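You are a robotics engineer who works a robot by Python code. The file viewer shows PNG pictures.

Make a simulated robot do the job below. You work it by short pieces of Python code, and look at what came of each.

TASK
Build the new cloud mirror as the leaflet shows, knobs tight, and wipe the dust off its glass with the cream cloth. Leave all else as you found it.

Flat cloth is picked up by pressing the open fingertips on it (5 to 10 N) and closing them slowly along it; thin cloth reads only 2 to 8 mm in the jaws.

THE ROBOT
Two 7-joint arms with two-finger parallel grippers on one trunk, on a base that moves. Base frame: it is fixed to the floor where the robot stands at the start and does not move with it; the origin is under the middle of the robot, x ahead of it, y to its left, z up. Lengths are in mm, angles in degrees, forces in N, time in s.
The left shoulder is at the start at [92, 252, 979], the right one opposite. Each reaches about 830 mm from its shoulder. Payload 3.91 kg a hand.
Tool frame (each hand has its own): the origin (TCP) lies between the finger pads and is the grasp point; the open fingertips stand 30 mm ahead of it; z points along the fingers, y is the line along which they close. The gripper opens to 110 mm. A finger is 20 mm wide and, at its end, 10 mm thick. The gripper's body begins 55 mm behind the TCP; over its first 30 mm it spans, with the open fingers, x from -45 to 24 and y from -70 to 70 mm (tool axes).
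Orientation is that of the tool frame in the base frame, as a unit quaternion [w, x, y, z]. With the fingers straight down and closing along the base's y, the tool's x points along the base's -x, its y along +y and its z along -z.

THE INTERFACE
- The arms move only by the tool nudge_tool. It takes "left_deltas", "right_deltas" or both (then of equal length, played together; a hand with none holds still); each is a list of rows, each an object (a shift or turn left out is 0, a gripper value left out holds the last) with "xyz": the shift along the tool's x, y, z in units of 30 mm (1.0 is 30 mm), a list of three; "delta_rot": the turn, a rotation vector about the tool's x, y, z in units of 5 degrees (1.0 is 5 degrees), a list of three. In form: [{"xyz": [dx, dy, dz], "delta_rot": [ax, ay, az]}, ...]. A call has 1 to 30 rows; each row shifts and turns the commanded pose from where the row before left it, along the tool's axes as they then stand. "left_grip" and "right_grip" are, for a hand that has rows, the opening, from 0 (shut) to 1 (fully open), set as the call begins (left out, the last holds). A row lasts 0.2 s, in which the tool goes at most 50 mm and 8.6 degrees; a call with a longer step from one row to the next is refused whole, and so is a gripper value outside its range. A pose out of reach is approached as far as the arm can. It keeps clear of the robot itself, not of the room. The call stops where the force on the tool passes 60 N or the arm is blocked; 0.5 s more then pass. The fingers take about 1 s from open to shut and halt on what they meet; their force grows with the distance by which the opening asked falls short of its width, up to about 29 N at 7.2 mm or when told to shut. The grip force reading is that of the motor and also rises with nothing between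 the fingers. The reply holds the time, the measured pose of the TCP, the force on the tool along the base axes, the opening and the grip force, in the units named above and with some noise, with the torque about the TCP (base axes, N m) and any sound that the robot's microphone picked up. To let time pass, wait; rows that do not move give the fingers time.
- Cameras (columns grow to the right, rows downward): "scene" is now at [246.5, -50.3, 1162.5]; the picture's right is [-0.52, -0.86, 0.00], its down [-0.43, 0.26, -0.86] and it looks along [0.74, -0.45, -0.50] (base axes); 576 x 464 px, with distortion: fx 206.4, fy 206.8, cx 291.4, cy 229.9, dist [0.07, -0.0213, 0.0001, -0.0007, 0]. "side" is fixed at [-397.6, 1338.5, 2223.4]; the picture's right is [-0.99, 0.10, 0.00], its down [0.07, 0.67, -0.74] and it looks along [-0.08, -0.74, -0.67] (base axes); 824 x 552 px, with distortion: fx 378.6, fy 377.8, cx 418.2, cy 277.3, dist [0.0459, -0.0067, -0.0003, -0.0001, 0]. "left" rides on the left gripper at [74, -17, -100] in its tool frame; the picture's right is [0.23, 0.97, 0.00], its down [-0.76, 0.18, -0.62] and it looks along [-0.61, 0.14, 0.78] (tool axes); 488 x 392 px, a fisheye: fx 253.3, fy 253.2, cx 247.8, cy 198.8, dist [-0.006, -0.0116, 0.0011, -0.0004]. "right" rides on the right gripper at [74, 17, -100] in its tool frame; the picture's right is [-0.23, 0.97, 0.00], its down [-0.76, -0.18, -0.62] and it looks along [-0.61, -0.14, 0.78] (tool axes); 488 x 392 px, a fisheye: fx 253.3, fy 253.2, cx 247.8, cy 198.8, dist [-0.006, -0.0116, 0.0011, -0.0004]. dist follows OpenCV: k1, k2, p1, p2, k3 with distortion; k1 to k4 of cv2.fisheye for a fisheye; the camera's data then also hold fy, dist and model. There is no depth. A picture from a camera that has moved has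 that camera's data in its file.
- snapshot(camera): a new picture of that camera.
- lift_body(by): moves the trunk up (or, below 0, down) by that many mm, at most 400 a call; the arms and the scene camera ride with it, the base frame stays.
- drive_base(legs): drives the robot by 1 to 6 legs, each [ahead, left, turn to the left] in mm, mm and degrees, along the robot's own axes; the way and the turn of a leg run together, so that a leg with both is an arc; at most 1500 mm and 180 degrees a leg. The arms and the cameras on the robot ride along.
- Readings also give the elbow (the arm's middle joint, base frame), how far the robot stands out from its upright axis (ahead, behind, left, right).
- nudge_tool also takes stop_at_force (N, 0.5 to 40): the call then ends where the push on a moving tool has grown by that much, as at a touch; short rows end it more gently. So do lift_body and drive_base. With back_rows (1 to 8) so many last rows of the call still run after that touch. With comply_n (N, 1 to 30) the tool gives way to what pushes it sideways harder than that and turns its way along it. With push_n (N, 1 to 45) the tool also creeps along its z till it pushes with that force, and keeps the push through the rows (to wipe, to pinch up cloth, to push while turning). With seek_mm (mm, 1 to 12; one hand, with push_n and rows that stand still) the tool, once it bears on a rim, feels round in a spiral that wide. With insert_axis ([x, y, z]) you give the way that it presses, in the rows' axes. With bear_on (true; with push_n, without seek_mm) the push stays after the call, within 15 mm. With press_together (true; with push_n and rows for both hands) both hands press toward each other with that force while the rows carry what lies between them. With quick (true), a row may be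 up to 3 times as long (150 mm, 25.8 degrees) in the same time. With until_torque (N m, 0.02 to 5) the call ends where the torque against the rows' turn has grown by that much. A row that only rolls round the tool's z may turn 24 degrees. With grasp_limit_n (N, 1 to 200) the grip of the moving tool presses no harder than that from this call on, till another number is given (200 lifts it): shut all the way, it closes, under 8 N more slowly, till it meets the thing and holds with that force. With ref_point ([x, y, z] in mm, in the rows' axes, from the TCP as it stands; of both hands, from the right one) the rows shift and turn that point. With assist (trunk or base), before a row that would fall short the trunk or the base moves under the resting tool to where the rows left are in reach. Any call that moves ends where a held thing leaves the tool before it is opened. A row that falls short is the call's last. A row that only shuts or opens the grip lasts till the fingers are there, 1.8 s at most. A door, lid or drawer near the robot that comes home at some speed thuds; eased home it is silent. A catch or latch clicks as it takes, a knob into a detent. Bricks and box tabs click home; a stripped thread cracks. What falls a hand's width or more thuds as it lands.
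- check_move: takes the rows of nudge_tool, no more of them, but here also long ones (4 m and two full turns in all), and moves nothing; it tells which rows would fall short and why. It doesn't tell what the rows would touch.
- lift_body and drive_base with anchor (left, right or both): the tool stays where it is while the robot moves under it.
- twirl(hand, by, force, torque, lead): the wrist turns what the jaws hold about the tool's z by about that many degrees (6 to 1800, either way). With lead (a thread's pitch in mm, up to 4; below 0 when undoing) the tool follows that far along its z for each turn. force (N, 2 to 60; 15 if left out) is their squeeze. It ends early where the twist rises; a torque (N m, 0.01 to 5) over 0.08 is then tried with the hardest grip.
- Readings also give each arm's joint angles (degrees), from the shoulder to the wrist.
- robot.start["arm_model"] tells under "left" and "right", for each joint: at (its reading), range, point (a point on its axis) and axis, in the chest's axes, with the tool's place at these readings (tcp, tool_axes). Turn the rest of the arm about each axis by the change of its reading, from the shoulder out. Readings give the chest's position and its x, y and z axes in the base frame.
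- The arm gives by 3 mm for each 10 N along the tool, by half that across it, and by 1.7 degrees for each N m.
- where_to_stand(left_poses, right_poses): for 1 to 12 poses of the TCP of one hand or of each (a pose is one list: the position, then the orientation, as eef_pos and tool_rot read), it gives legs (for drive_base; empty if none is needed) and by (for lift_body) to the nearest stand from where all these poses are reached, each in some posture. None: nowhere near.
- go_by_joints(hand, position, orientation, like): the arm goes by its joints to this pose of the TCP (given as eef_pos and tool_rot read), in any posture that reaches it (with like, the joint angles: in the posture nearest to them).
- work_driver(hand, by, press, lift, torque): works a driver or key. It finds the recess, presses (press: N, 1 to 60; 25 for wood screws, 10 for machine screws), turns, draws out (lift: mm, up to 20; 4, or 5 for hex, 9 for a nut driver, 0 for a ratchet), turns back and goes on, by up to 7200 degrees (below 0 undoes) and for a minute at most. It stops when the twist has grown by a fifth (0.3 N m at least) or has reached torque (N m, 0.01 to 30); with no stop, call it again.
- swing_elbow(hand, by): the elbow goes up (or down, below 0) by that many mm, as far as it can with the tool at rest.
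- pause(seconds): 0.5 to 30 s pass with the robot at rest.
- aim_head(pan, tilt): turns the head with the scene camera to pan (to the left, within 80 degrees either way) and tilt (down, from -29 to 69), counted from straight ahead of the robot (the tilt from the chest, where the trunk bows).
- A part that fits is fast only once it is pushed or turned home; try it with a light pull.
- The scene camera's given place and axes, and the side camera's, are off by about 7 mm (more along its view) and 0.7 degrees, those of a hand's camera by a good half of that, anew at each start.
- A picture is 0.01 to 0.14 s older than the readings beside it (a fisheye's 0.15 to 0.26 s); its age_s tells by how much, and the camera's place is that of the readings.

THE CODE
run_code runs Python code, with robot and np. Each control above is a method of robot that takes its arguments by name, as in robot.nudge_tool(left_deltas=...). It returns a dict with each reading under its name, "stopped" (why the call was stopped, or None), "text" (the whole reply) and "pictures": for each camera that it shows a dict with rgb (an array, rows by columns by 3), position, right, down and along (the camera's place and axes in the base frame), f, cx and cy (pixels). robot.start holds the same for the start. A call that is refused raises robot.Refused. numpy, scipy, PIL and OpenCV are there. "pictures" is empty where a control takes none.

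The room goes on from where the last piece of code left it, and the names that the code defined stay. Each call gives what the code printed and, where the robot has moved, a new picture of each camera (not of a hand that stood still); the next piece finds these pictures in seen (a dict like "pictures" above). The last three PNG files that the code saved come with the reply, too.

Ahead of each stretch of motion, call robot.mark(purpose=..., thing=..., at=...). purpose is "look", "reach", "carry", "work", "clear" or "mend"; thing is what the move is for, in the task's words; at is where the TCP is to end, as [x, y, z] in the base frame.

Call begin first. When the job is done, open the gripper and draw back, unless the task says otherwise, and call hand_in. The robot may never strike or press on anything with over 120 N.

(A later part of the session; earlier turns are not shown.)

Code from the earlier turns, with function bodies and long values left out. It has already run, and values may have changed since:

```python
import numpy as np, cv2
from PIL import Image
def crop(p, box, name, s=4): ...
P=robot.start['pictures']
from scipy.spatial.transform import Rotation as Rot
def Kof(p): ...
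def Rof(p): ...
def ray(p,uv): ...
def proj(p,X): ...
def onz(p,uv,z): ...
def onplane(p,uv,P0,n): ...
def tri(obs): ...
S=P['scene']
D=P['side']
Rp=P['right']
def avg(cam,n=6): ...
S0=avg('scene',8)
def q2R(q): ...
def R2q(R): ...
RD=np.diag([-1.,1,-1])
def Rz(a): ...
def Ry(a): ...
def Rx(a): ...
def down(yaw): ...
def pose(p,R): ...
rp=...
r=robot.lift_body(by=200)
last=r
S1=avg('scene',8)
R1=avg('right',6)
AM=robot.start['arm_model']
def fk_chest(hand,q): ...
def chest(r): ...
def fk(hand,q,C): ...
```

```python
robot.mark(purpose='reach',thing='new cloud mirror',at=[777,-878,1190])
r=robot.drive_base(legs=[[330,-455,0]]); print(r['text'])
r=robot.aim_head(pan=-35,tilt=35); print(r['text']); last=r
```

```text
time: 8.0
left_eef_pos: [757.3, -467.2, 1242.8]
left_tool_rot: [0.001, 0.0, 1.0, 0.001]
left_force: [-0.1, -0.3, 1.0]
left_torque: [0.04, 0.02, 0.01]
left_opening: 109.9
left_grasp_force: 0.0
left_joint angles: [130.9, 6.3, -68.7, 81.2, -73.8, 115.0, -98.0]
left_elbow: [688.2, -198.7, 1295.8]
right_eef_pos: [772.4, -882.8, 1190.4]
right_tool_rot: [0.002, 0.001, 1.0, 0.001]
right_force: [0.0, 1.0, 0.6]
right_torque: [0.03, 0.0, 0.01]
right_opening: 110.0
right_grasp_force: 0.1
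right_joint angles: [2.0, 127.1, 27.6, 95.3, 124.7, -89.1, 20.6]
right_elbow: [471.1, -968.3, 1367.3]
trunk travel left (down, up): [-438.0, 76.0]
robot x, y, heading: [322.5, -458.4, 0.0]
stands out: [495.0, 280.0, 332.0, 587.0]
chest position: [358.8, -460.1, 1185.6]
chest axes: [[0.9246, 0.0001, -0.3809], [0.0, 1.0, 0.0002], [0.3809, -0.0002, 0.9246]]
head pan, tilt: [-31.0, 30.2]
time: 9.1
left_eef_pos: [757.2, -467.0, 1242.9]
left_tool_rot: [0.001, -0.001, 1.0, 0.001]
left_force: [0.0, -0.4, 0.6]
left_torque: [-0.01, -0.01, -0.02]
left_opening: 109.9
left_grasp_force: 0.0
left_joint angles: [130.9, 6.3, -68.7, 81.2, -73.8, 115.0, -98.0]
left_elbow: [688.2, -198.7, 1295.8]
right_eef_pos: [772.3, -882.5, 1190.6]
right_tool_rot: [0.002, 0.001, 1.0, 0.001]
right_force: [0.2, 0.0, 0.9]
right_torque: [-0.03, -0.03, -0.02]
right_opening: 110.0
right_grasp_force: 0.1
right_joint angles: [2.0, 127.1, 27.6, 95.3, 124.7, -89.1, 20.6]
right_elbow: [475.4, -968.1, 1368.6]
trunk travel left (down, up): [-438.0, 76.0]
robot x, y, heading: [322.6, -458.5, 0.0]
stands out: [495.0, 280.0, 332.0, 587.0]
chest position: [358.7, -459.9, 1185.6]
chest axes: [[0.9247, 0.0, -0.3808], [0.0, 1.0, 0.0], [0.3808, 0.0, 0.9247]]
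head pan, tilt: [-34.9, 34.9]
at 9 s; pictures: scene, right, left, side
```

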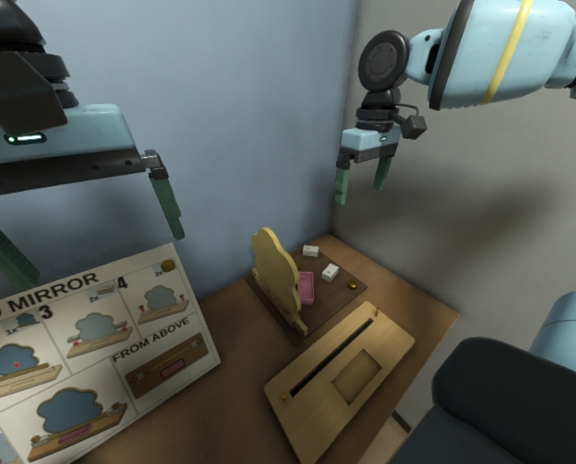

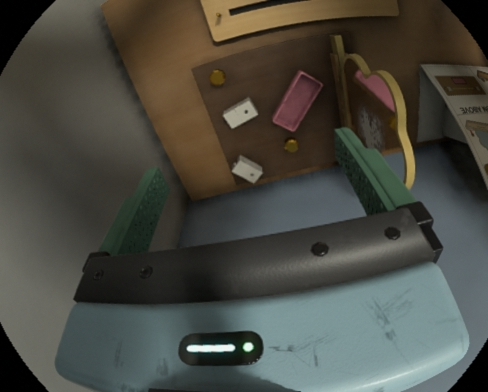

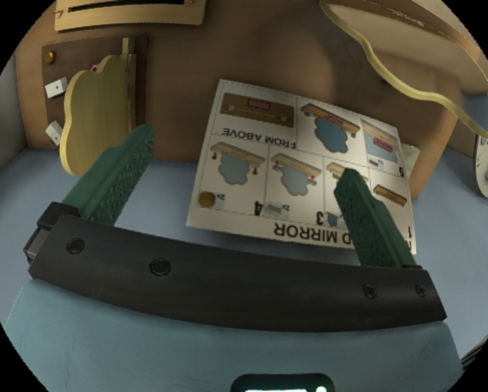

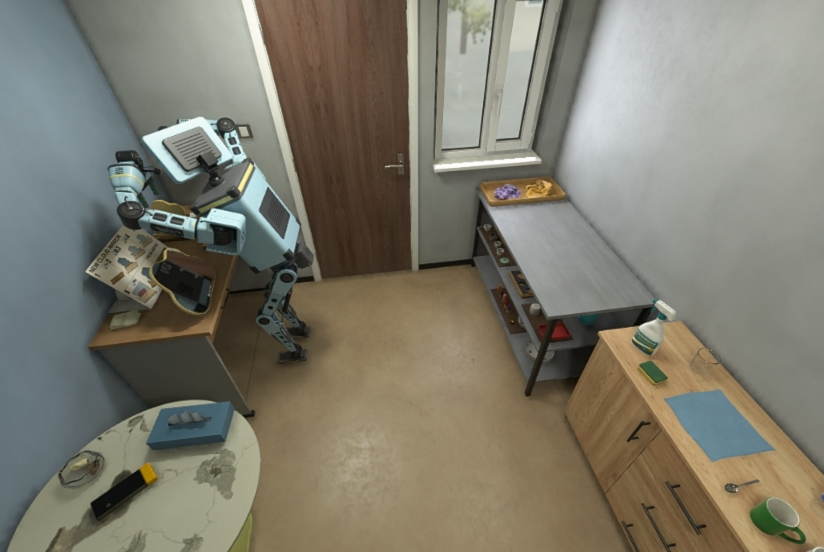

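```python
S2=avg('scene',10);R2=avg('right',10);L2=avg('left',10);D2=avg('side',4)
TR,e=tri([(S2,(172.5,242.5)),(L2,(186.5,226)),(S1,(293,186))]);print(TR,e)
BR,e=tri([(S2,(221,362.5)),(L2,(220,80)),(S1,(311,251.5))]);print(BR,e)
TL,e=tri([(S,(171,139.5)),(D,(85.5,272))]);print(TL,e)
def rect(p,O,U,V,w,h,s,name=None,gain=1):
    u,v=np.meshgrid(np.arange(int(w*s))/s,np.arange(int(h*s))/s)
    X=np.array(O,float)+u[...,None]*np.array(U,float)+v[...,None]*np.array(V,float)
    uv=proj(p,X.reshape(-1,3)).reshape(u.shape+(2,)).astype(np.float32)
    im=cv2.remap(np.asarray(p['rgb']).astype(np.float32),uv[...,0],uv[...,1],cv2.INTER_LANCZOS4)
    im=np.clip(im*gain,0,255).astype(np.uint8)
    if name: Image.fromarray(im).save(name)
    return im
U=(TR-TL)/np.linalg.norm(TR-TL);V=(BR-TR)/np.linalg.norm(BR-TR)
rect(S2,TL-10*U-10*V,U,V,450,320,3.5,'a.png',1.6)
rect(L2,TL-10*U-10*V,U,V,450,320,3.5,'b.png',1.6)
def crop(p, box, name, s=4, gain=1, grid=0):
    rgb = p['rgb'] if isinstance(p,dict) else p
    x0,y0,x1,y1=box
    im=Image.fromarray(np.clip(np.asarray(rgb,float)*gain,0,255).astype(np.uint8)).crop(box).resize(((x1-x0)*s,(y1-y0)*s),Image.LANCZOS)
    a=np.array(im)
    if grid:
        for x in range(-(-x0//grid)*grid,x1,grid):
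            X=int((x-x0+.5)*s); cv2.line(a,(X,0),(X,8),(0,255,255),1); cv2.putText(a,str(x),(X-12,20),0,.4,(0,255,255),1)
            for y in range(-(-y0//grid)*grid,y1,grid): cv2.circle(a,(X,int((y-y0+.5)*s)),1,(0,255,255),-1)
        for y in range(-(-y0//grid)*grid,y1,grid):
            Y=int((y-y0+.5)*s); cv2.putText(a,str(y),(0,Y+4),0,.4,(0,255,255),1)
    if name: Image.fromarray(a).save(name)
    return a
crop(R2,(185,0,425,200),'c.png',6,1.8,20)
```

```text
[ 940.5 -511.2 1085.2] [[1.6, -1.6], [0.6, -5.4], [-1.3, -0.9]]
[ 790.9 -514.9  816. ] [[1.2, -3.0], [0.0, -4.2], [-1.8, -0.1]]
[ 928.4  -91.  1087.3] [[0.3, -0.7], [0.1, 0.4]]
at 9 s; pictures: a.png, b.png, c.png
```

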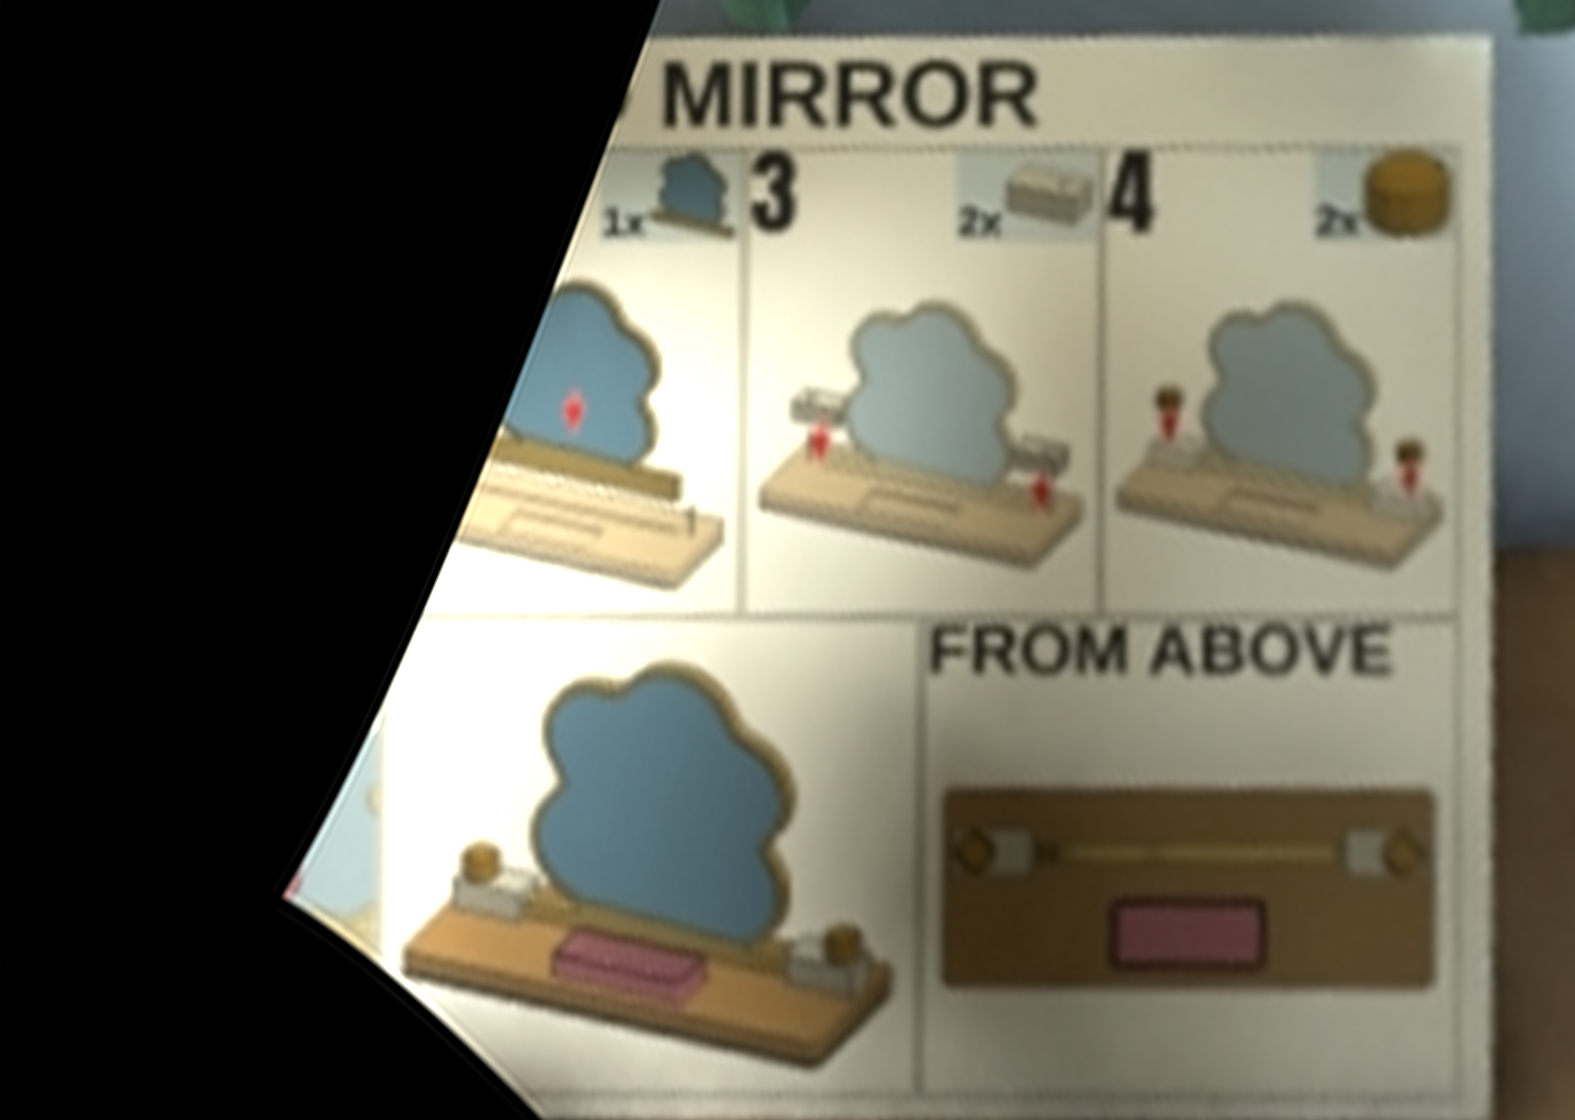

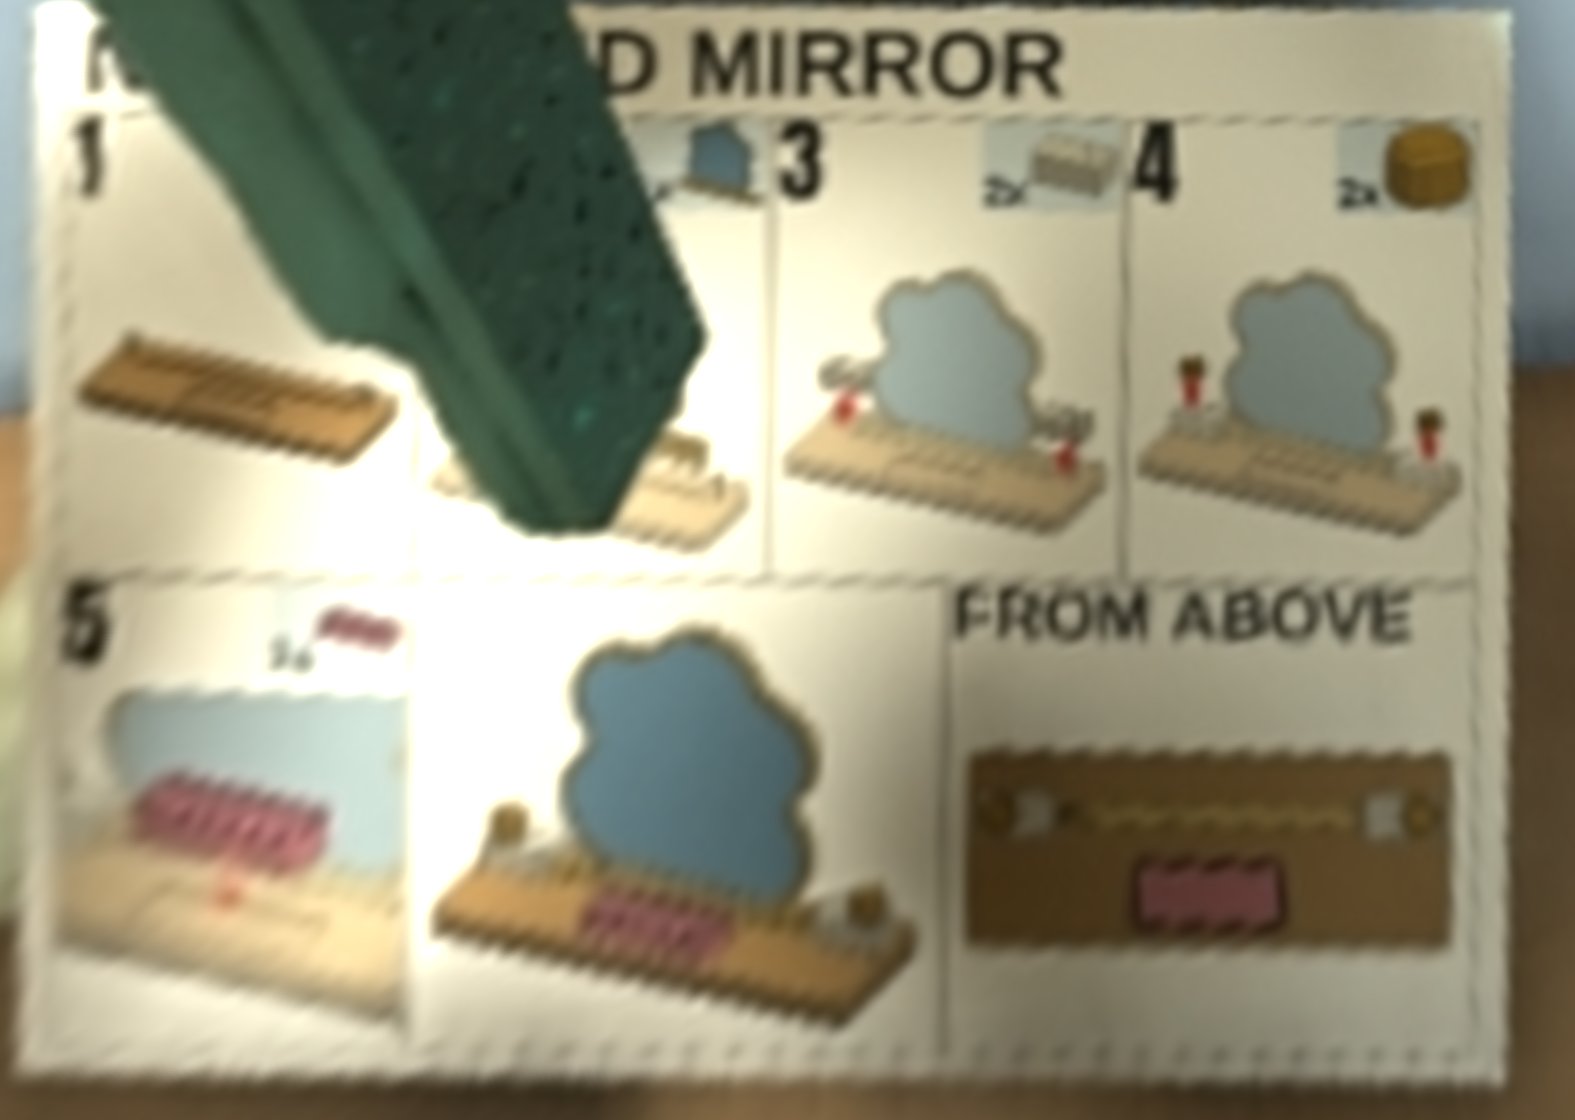

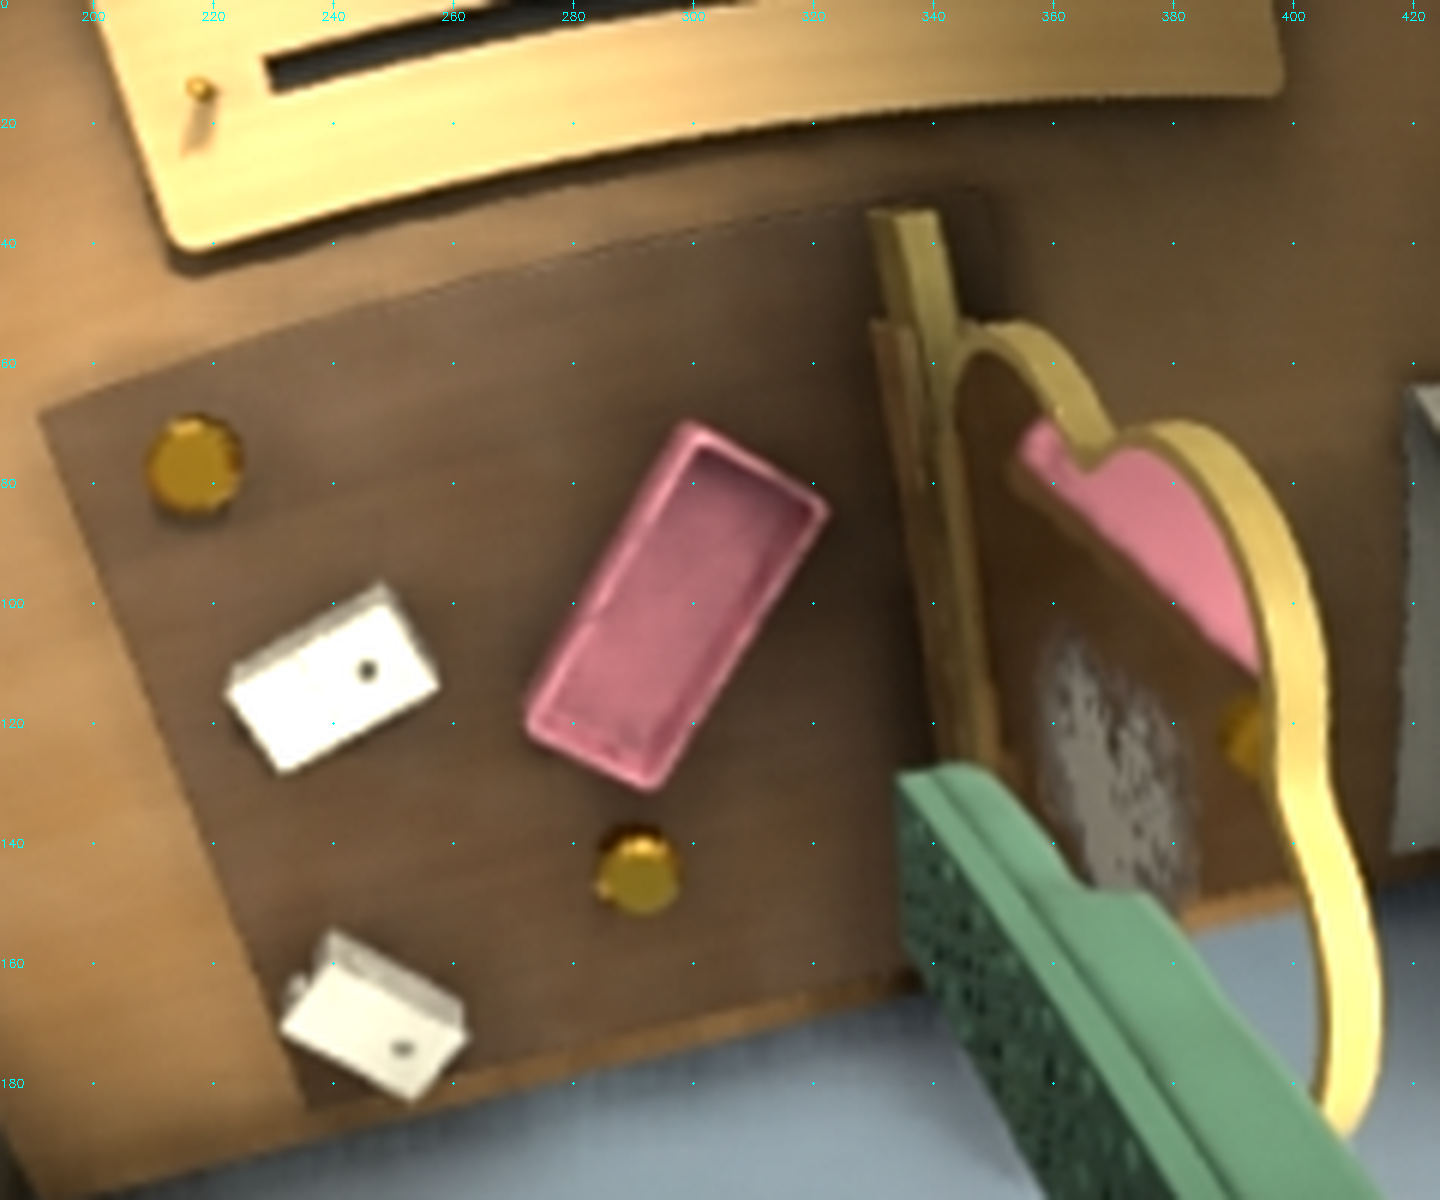

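```python
crop(S2,(235,215,395,345),'a.png',8,2.0,10)
crop(S2,(255,290,465,464),'b.png',7,2.0,10)
crop(L2,(10,0,230,190),'c.png',6,2.0,10)
print(S2['position'],R2['position'],L2['position'])
```

```text
[ 495.6 -513.6 1368.3] [ 699.1 -866.4 1290.9] [ 682.1 -483.5 1342.3]
at 9 s; pictures: a.png, b.png, c.png
```

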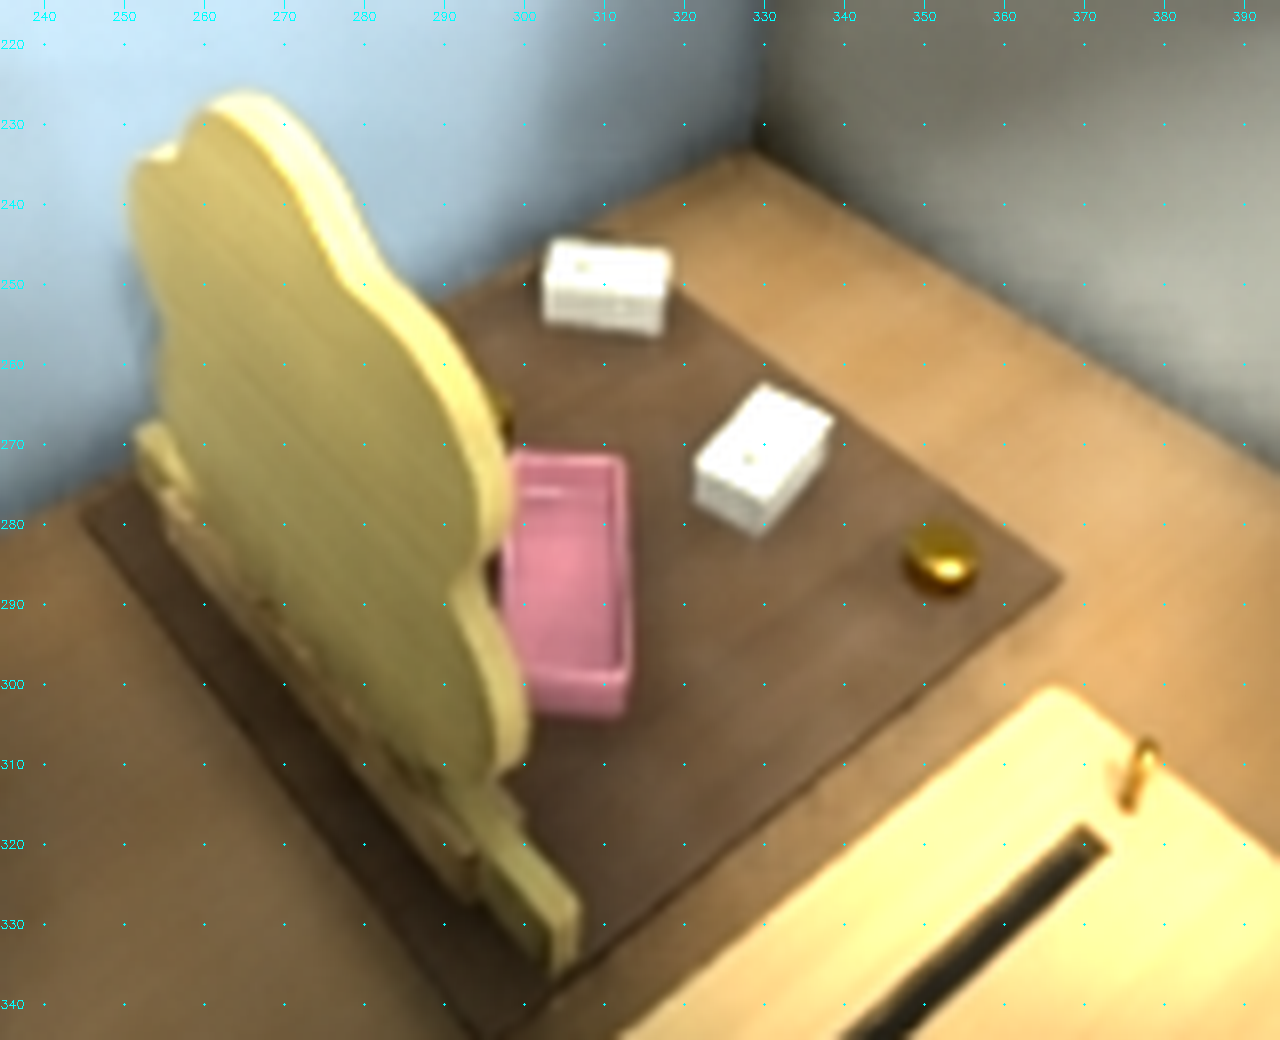

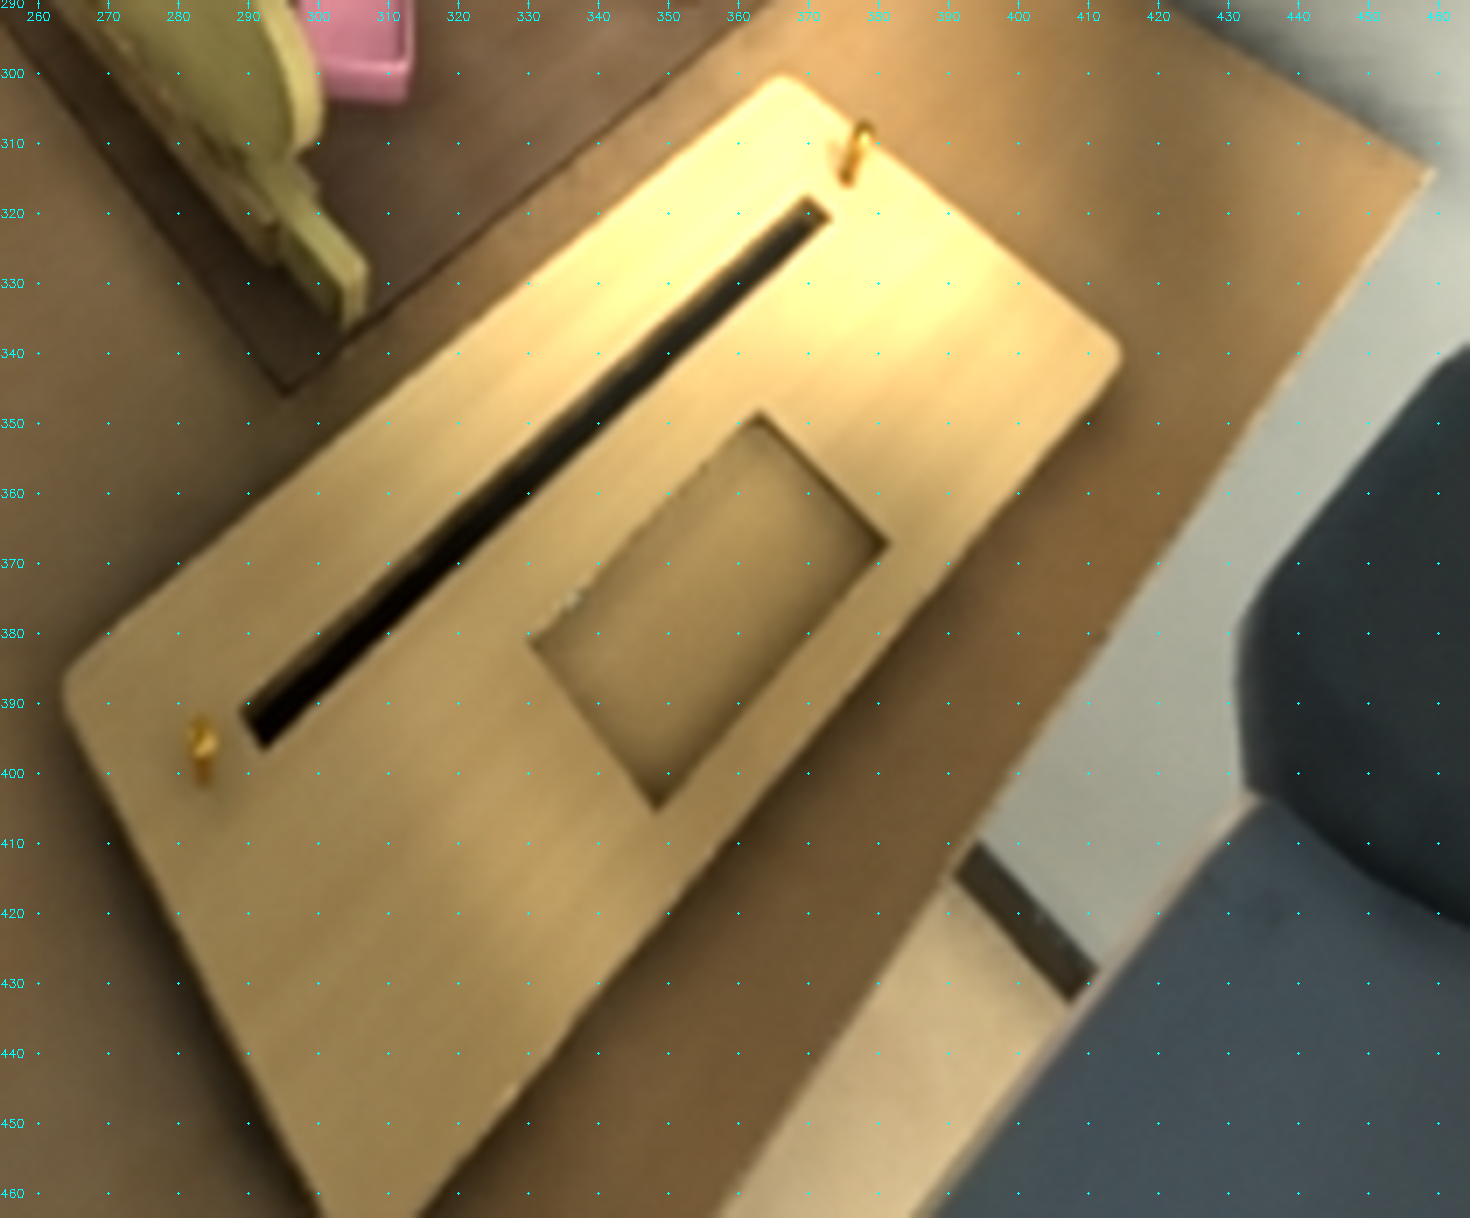

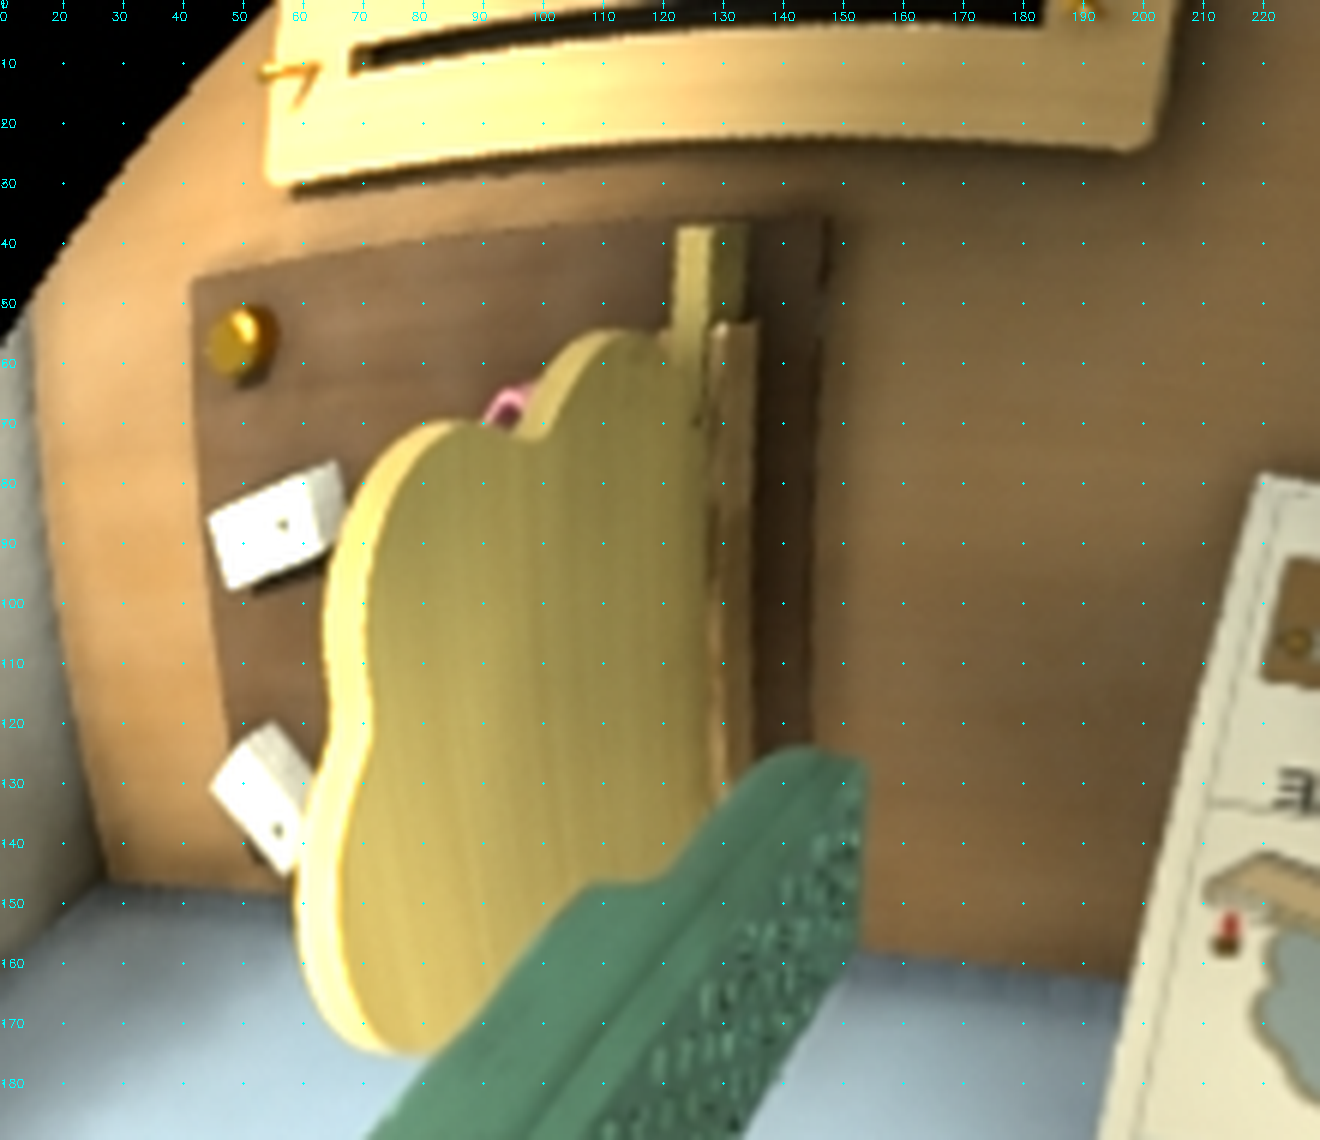

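```python
from scipy.optimize import least_squares
PICS={'S1':('scene',S1),'S2':('scene',S2),'R1':('right',R1),'R2':('right',R2),'L2':('left',L2),'R0':('right',Rp),'S0':('scene',S0)}
OBS=[]
def add(pic,org,s,**kw):
    for k,(X,Y) in kw.items():
        OBS[:]=[o for o in OBS if not(o[0]==pic and o[1]==k)]
        OBS.append((pic,k,np.array([org[0]+X/s-.5,org[1]+Y/s-.5])))
add('S2',(235,215),8,hA=(748,458),hB=(582,267),Abl=(696,459),Afl=(760,494),Afr=(833,420),Abr=(765,384),matFR=(1066,577),matBL=(78,514),tipR=(1148,746),footR=(1128,806),sRb=(1084,820),sRf=(1112,850),tnR=(579,902),tnL=(553,922))
add('S2',(255,290),7,sLb=(237,711),sLf=(264,752),rBR=(760,409),rFR=(891,543),rFL=(657,812),rBL=(527,640),matFL=(286,397),deskFR=(1437,172))
add('R2',(185,0),6,hA=(367,670),hB=(403,1048),Afl=(386,597),Abl=(438,686),Abr=(283,772),Afr=(227,692),matFR=(38,413),tipR=(199,88),sRf=(263,58),sRb=(274,94),tnR=(889,210),tnL=(935,210))
add('L2',(10,0),6,hA=(283,524),hB=(278,830),matFR=(191,280),matFL=(832,215),tipR=(262,72),footR=(315,67),sRf=(351,46),sRb=(349,76),sLb=(1046,29),tnR=(678,227),tnL=(713,227),Afr=(208,515),Abr=(229,591))
add('R1',(50,120),7,tipR=(270,683),footR=(306,627),tipL=(968,508),footL=(986,440),sRf=(328,607),sRb=(342,629),sLf=(930,438),sLb=(944,467),rBR=(441,506),rFR=(372,395),matFR=(303,768),matFL=(860,625))
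add('S1',(190,170),6,tipR=(1246,372),footR=(1235,405),tipL=(962,502),footL=(953,540),matFR=(1201,356),matFL=(958,468),matBL=(732,328),rBR=(1194,469),rFR=(1254,501),deskFR=(1543,430))
add('R0',(0,160),6,tipR=(340,705),footR=(372,636),sRf=(390,622),sRb=(410,643),rBR=(474,554),rFR=(385,455),matFR=(407,722),deskFR=(6,428))
add('S0',(310,120),7,tipL=(452,638),footL=(442,696),tipR=(826,502),footR=(810,556),matBL=(88,497),matFL=(425,636),rBR=(766,622),deskFR=(1243,585))
MOUNT={c:np.zeros(6) for c in ('scene','right','left')}
def corr(p,m):
    R=Rof(p); q=dict(p); q['position']=p['position']+R@m[:3]
    R2_=R@Rot.from_rotvec(np.radians(m[3:])).as_matrix()
    q['right'],q['down'],q['along']=R2_.T; return q
def C(name): c,p=PICS[name]; return corr(p,MOUNT[c])
EXTRA=[]
def BA(verbose=True):
    from collections import Counter
    cnt=Counter(o[1] for o in OBS); names=[n for n in cnt if cnt[n]>1]
    X0=[tri([(C(o[0]),o[2]) for o in OBS if o[1]==n])[0] for n in names]
    cams=list(MOUNT); 
    by={k:[o for o in OBS if o[0]==k and o[1] in names] for k in PICS}
    def f(x):
        M={c:x[6*i:6*i+6] for i,c in enumerate(cams)}; X=dict(zip(names,x[18:].reshape(-1,3)))
        res=[]
        for k,os_ in by.items():
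            if not os_: continue
            p=corr(PICS[k][1],M[PICS[k][0]])
            res.append(((proj(p,np.array([X[o[1]] for o in os_]))-np.array([o[2] for o in os_]))/0.4).ravel())
        for c in cams:
            s=(np.array([5,5,7,.5,.5,.5]) if c=='scene' else np.array([2.5,2.5,3.5,.3,.3,.3]))
            res.append(M[c]/s)
        for e in EXTRA: res.append(np.atleast_1d(e(M,X)))
        return np.concatenate(res)
    sol=least_squares(f,np.r_[np.concatenate([MOUNT[c] for c in cams]),np.ravel(X0)],loss='soft_l1',f_scale=2)
    cov=np.linalg.inv(sol.jac.T@sol.jac); sd=np.sqrt(np.diag(cov))
    for i,c in enumerate(cams):
        MOUNT[c]=sol.x[6*i:6*i+6]; print(c,np.round(MOUNT[c],2).tolist(),np.round(sd[6*i:6*i+6],2).tolist())
    X=dict(zip(names,sol.x[18:].reshape(-1,3)))
    if verbose:
        for i,n in enumerate(names): print(n,X[n],sd[18+3*i:21+3*i],{o[0]:round(float(np.linalg.norm(proj(C(o[0]),X[n])-o[2])),1) for o in OBS if o[1]==n})
    return X
X=BA()
crop(R2,(320,115,440,225),'a.png',9,2.0,10)
crop(R2,(85,155,195,265),'b.png',9,2.0,10)
```

```text
scene [0.24, 0.75, 17.42, 0.35, -0.34, 0.13] [2.45, 2.65, 3.29, 0.13, 0.1, 0.12]
right [2.58, -0.54, -8.75, -0.05, -0.04, 0.33] [2.19, 2.04, 3.37, 0.15, 0.12, 0.09]
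left [-2.88, 0.11, 2.24, 0.18, 0.05, 0.01] [2.39, 2.06, 3.17, 0.22, 0.21, 0.18]
hA [ 841.2 -899.   851.7] [2.8 2.3 3.7] {'S2': 0.4, 'R2': 0.1, 'L2': 0.2}
hB [ 979.4 -919.6  850.9] [3.2 2.4 4. ] {'S2': 0.2, 'R2': 0.0, 'L2': 0.1}
Abl [ 851.3 -879.1  852.8] [3.  2.3 4.2] {'S2': 0.3, 'R2': 0.2}
Afl [ 819.7 -887.6  854.2] [3.  2.3 4.5] {'S2': 1.0, 'R2': 0.4}
Afr [ 837.1 -942.3  852.6] [2.8 2.4 3.8] {'S2': 0.2, 'R2': 0.2, 'L2': 0.2}
Abr [ 868.5 -932.7  852.7] [2.9 2.4 3.8] {'S2': 0.1, 'R2': 0.3, 'L2': 0.4}
matFR [ 739.6 -978.2  825.1] [2.8 2.3 3.5] {'S2': 0.1, 'R2': 0.1, 'L2': 0.3, 'R1': 0.4, 'S1': 0.5, 'R0': 0.4}
matBL [ 996.3 -664.2  825.5] [3.9 2.9 3.9] {'S2': 0.2, 'S1': 0.1, 'S0': 0.2}
tipR [ 657.4 -899.2  876.7] [2.7 2.2 3.2] {'S2': 0.2, 'R2': 0.4, 'L2': 0.2, 'R1': 0.5, 'S1': 0.4, 'R0': 0.8, 'S0': 0.4}
footR [ 656.5 -898.3  845.6] [2.7 2.5 3.3] {'S2': 0.2, 'L2': 0.2, 'R1': 0.6, 'S1': 0.5, 'R0': 0.5, 'S0': 0.0}
sRb [ 662.6 -882.5  843.3] [2.7 2.3 3.3] {'S2': 0.2, 'R2': 0.1, 'L2': 0.3, 'R1': 0.4, 'R0': 0.5}
sRf [ 650.9 -882.7  843. ] [2.7 2.3 3.3] {'S2': 0.3, 'R2': 0.2, 'L2': 0.1, 'R1': 0.4, 'R0': 0.5}
tnR [ 727.  -721.1  857.5] [2.7 2.3 3.3] {'S2': 1.0, 'R2': 0.4, 'L2': 0.2}
tnL [ 727.2 -707.8  859. ] [2.7 2.3 3.3] {'S2': 0.3, 'R2': 0.2, 'L2': 0.5}
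sLb [ 652.6 -611.9  843.7] [2.7 2.4 3.5] {'S2': 0.1, 'L2': 0.1, 'R1': 0.1}
sLf [ 640.6 -612.7  843.8] [3.  2.5 4.3] {'S2': 0.2, 'R1': 0.2}
rBR [ 621.5 -803.6  842.3] [2.8 2.6 3.3] {'S2': 0.2, 'R1': 0.5, 'S1': 0.5, 'R0': 0.3, 'S0': 0.3}
rFR [ 572.6 -803.8  844. ] [2.8 2.7 3.3] {'S2': 0.5, 'R1': 0.7, 'S1': 0.1, 'R0': 0.3}
matFL [ 722.8 -678.9  824.5] [2.8 2.4 3.3] {'S2': 0.3, 'L2': 0.2, 'R1': 0.1, 'S1': 0.5, 'S0': 0.2}
deskFR [  538.  -1110.2   822.5] [2.7 3.5 3.6] {'S2': 0.3, 'S1': 0.4, 'R0': 0.3, 'S0': 0.1}
tipL [ 649.7 -597.8  872.6] [3.2 2.8 3.6] {'R1': 0.5, 'S1': 0.7, 'S0': 0.4}
footL [ 645.6 -594.6  844.6] [3.1 2.6 3.6] {'R1': 0.1, 'S1': 0.0, 'S0': 0.1}
at 9 s; pictures: a.png, b.png
```

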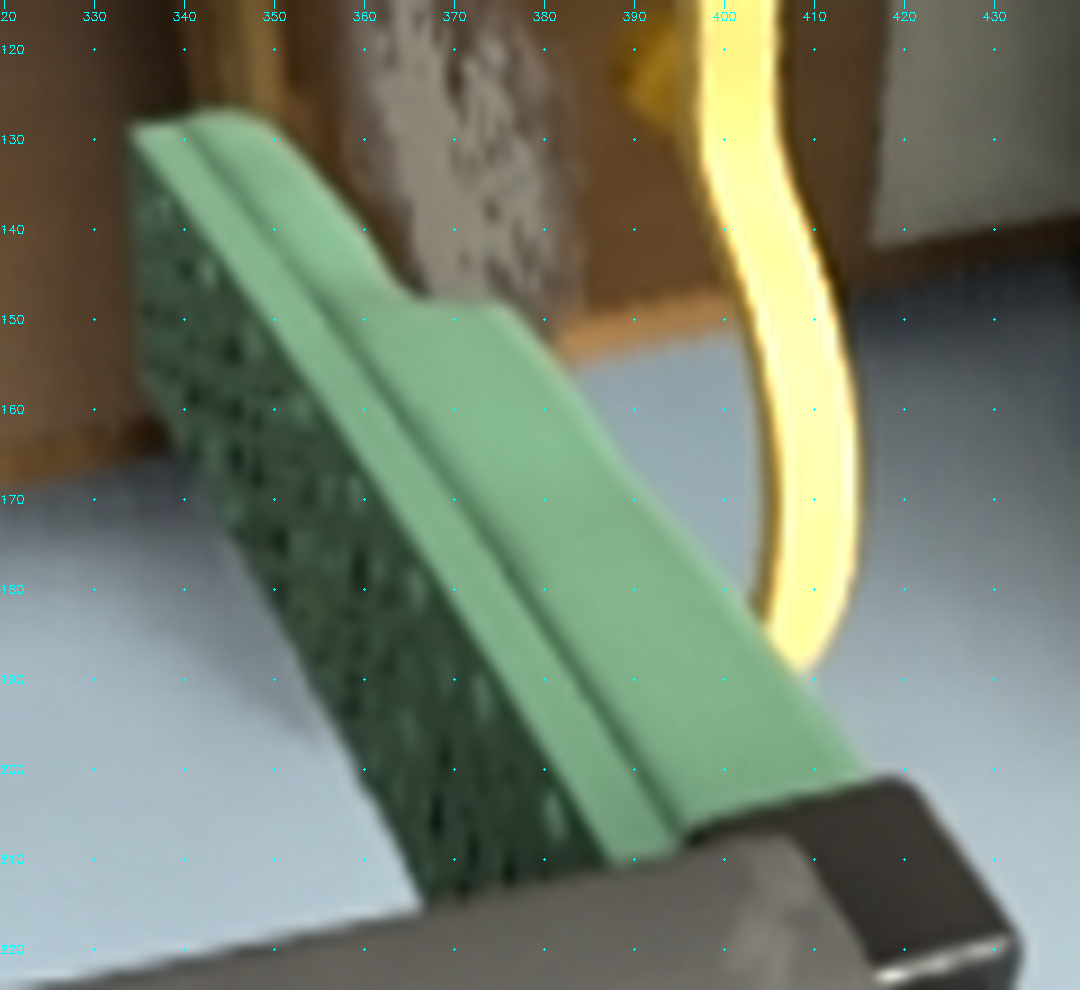

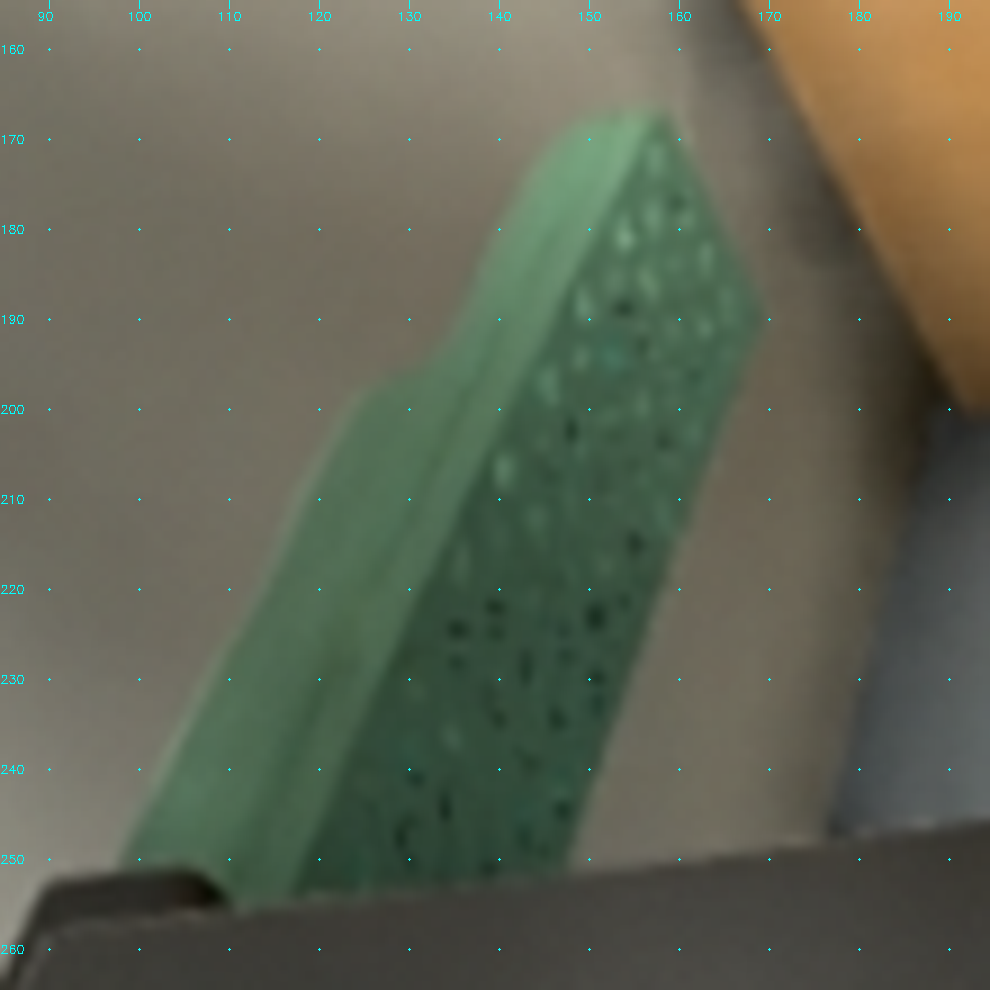

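```python
r=robot.snapshot(camera='right'); print(r.keys(), r['text'])
def nominal(h,r,p):
    Rt=q2R(r[h+'_tool_rot']); t=np.array(r[h+'_eef_pos'])
    q=dict(p); q['position']=Rt.T@(p['position']-t); q['right'],q['down'],q['along']=(Rt.T@Rof(p)).T; return q
NOM={}
for h in ('left','right'):
    NOM[h]=nominal(h,robot.start,P[h]); print(NOM[h]['position'],np.round(Rof(NOM[h]).T,4).tolist())
FT=np.array([[10,55,30],[-10,55,30],[10,-55,30],[-10,-55,30.]])
fR=np.array([(333.7,128.4),(335.1,157.3),(158.3,166.5),(169.8,189.2)])
print(proj(NOM['right'],FT)); print(proj(corr(NOM['right'],MOUNT['right']),FT))
print(proj(NOM['left'],FT)); print(proj(corr(NOM['left'],MOUNT['left']),FT))
a=crop(L2,(125,115,175,170),None,12,2.0,10);b=crop(L2,(320,155,370,210),None,12,1.5,10)
Image.fromarray(np.hstack([a,b])).save('a.png')
```

```text
dict_keys(['stopped', 'text', 'taken', 'pictures']) taken
[  75.1  -16.3 -101.1] [[0.2268, 0.9739, 0.001], [-0.7625, 0.1782, -0.622], [-0.606, 0.1403, 0.783]]
[  72.4   17.7 -100.9] [[-0.2271, 0.9739, 0.0003], [-0.7609, -0.1773, -0.6242], [-0.6078, -0.142, 0.7813]]
[[336.1 127.5]
 [337.6 157. ]
 [157.4 164.7]
 [169.5 189.6]]
[[327.2 131.2]
 [329.3 159.1]
 [158.2 167.6]
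 [169.9 191. ]]
[[335.  168.4]
 [323.  192.9]
 [157.5 131.9]
 [156.2 160.9]]
[[340.2 168.6]
 [327.9 193.5]
 [160.7 131.2]
 [159.1 160.8]]
at 9 s; pictures: a.png
```

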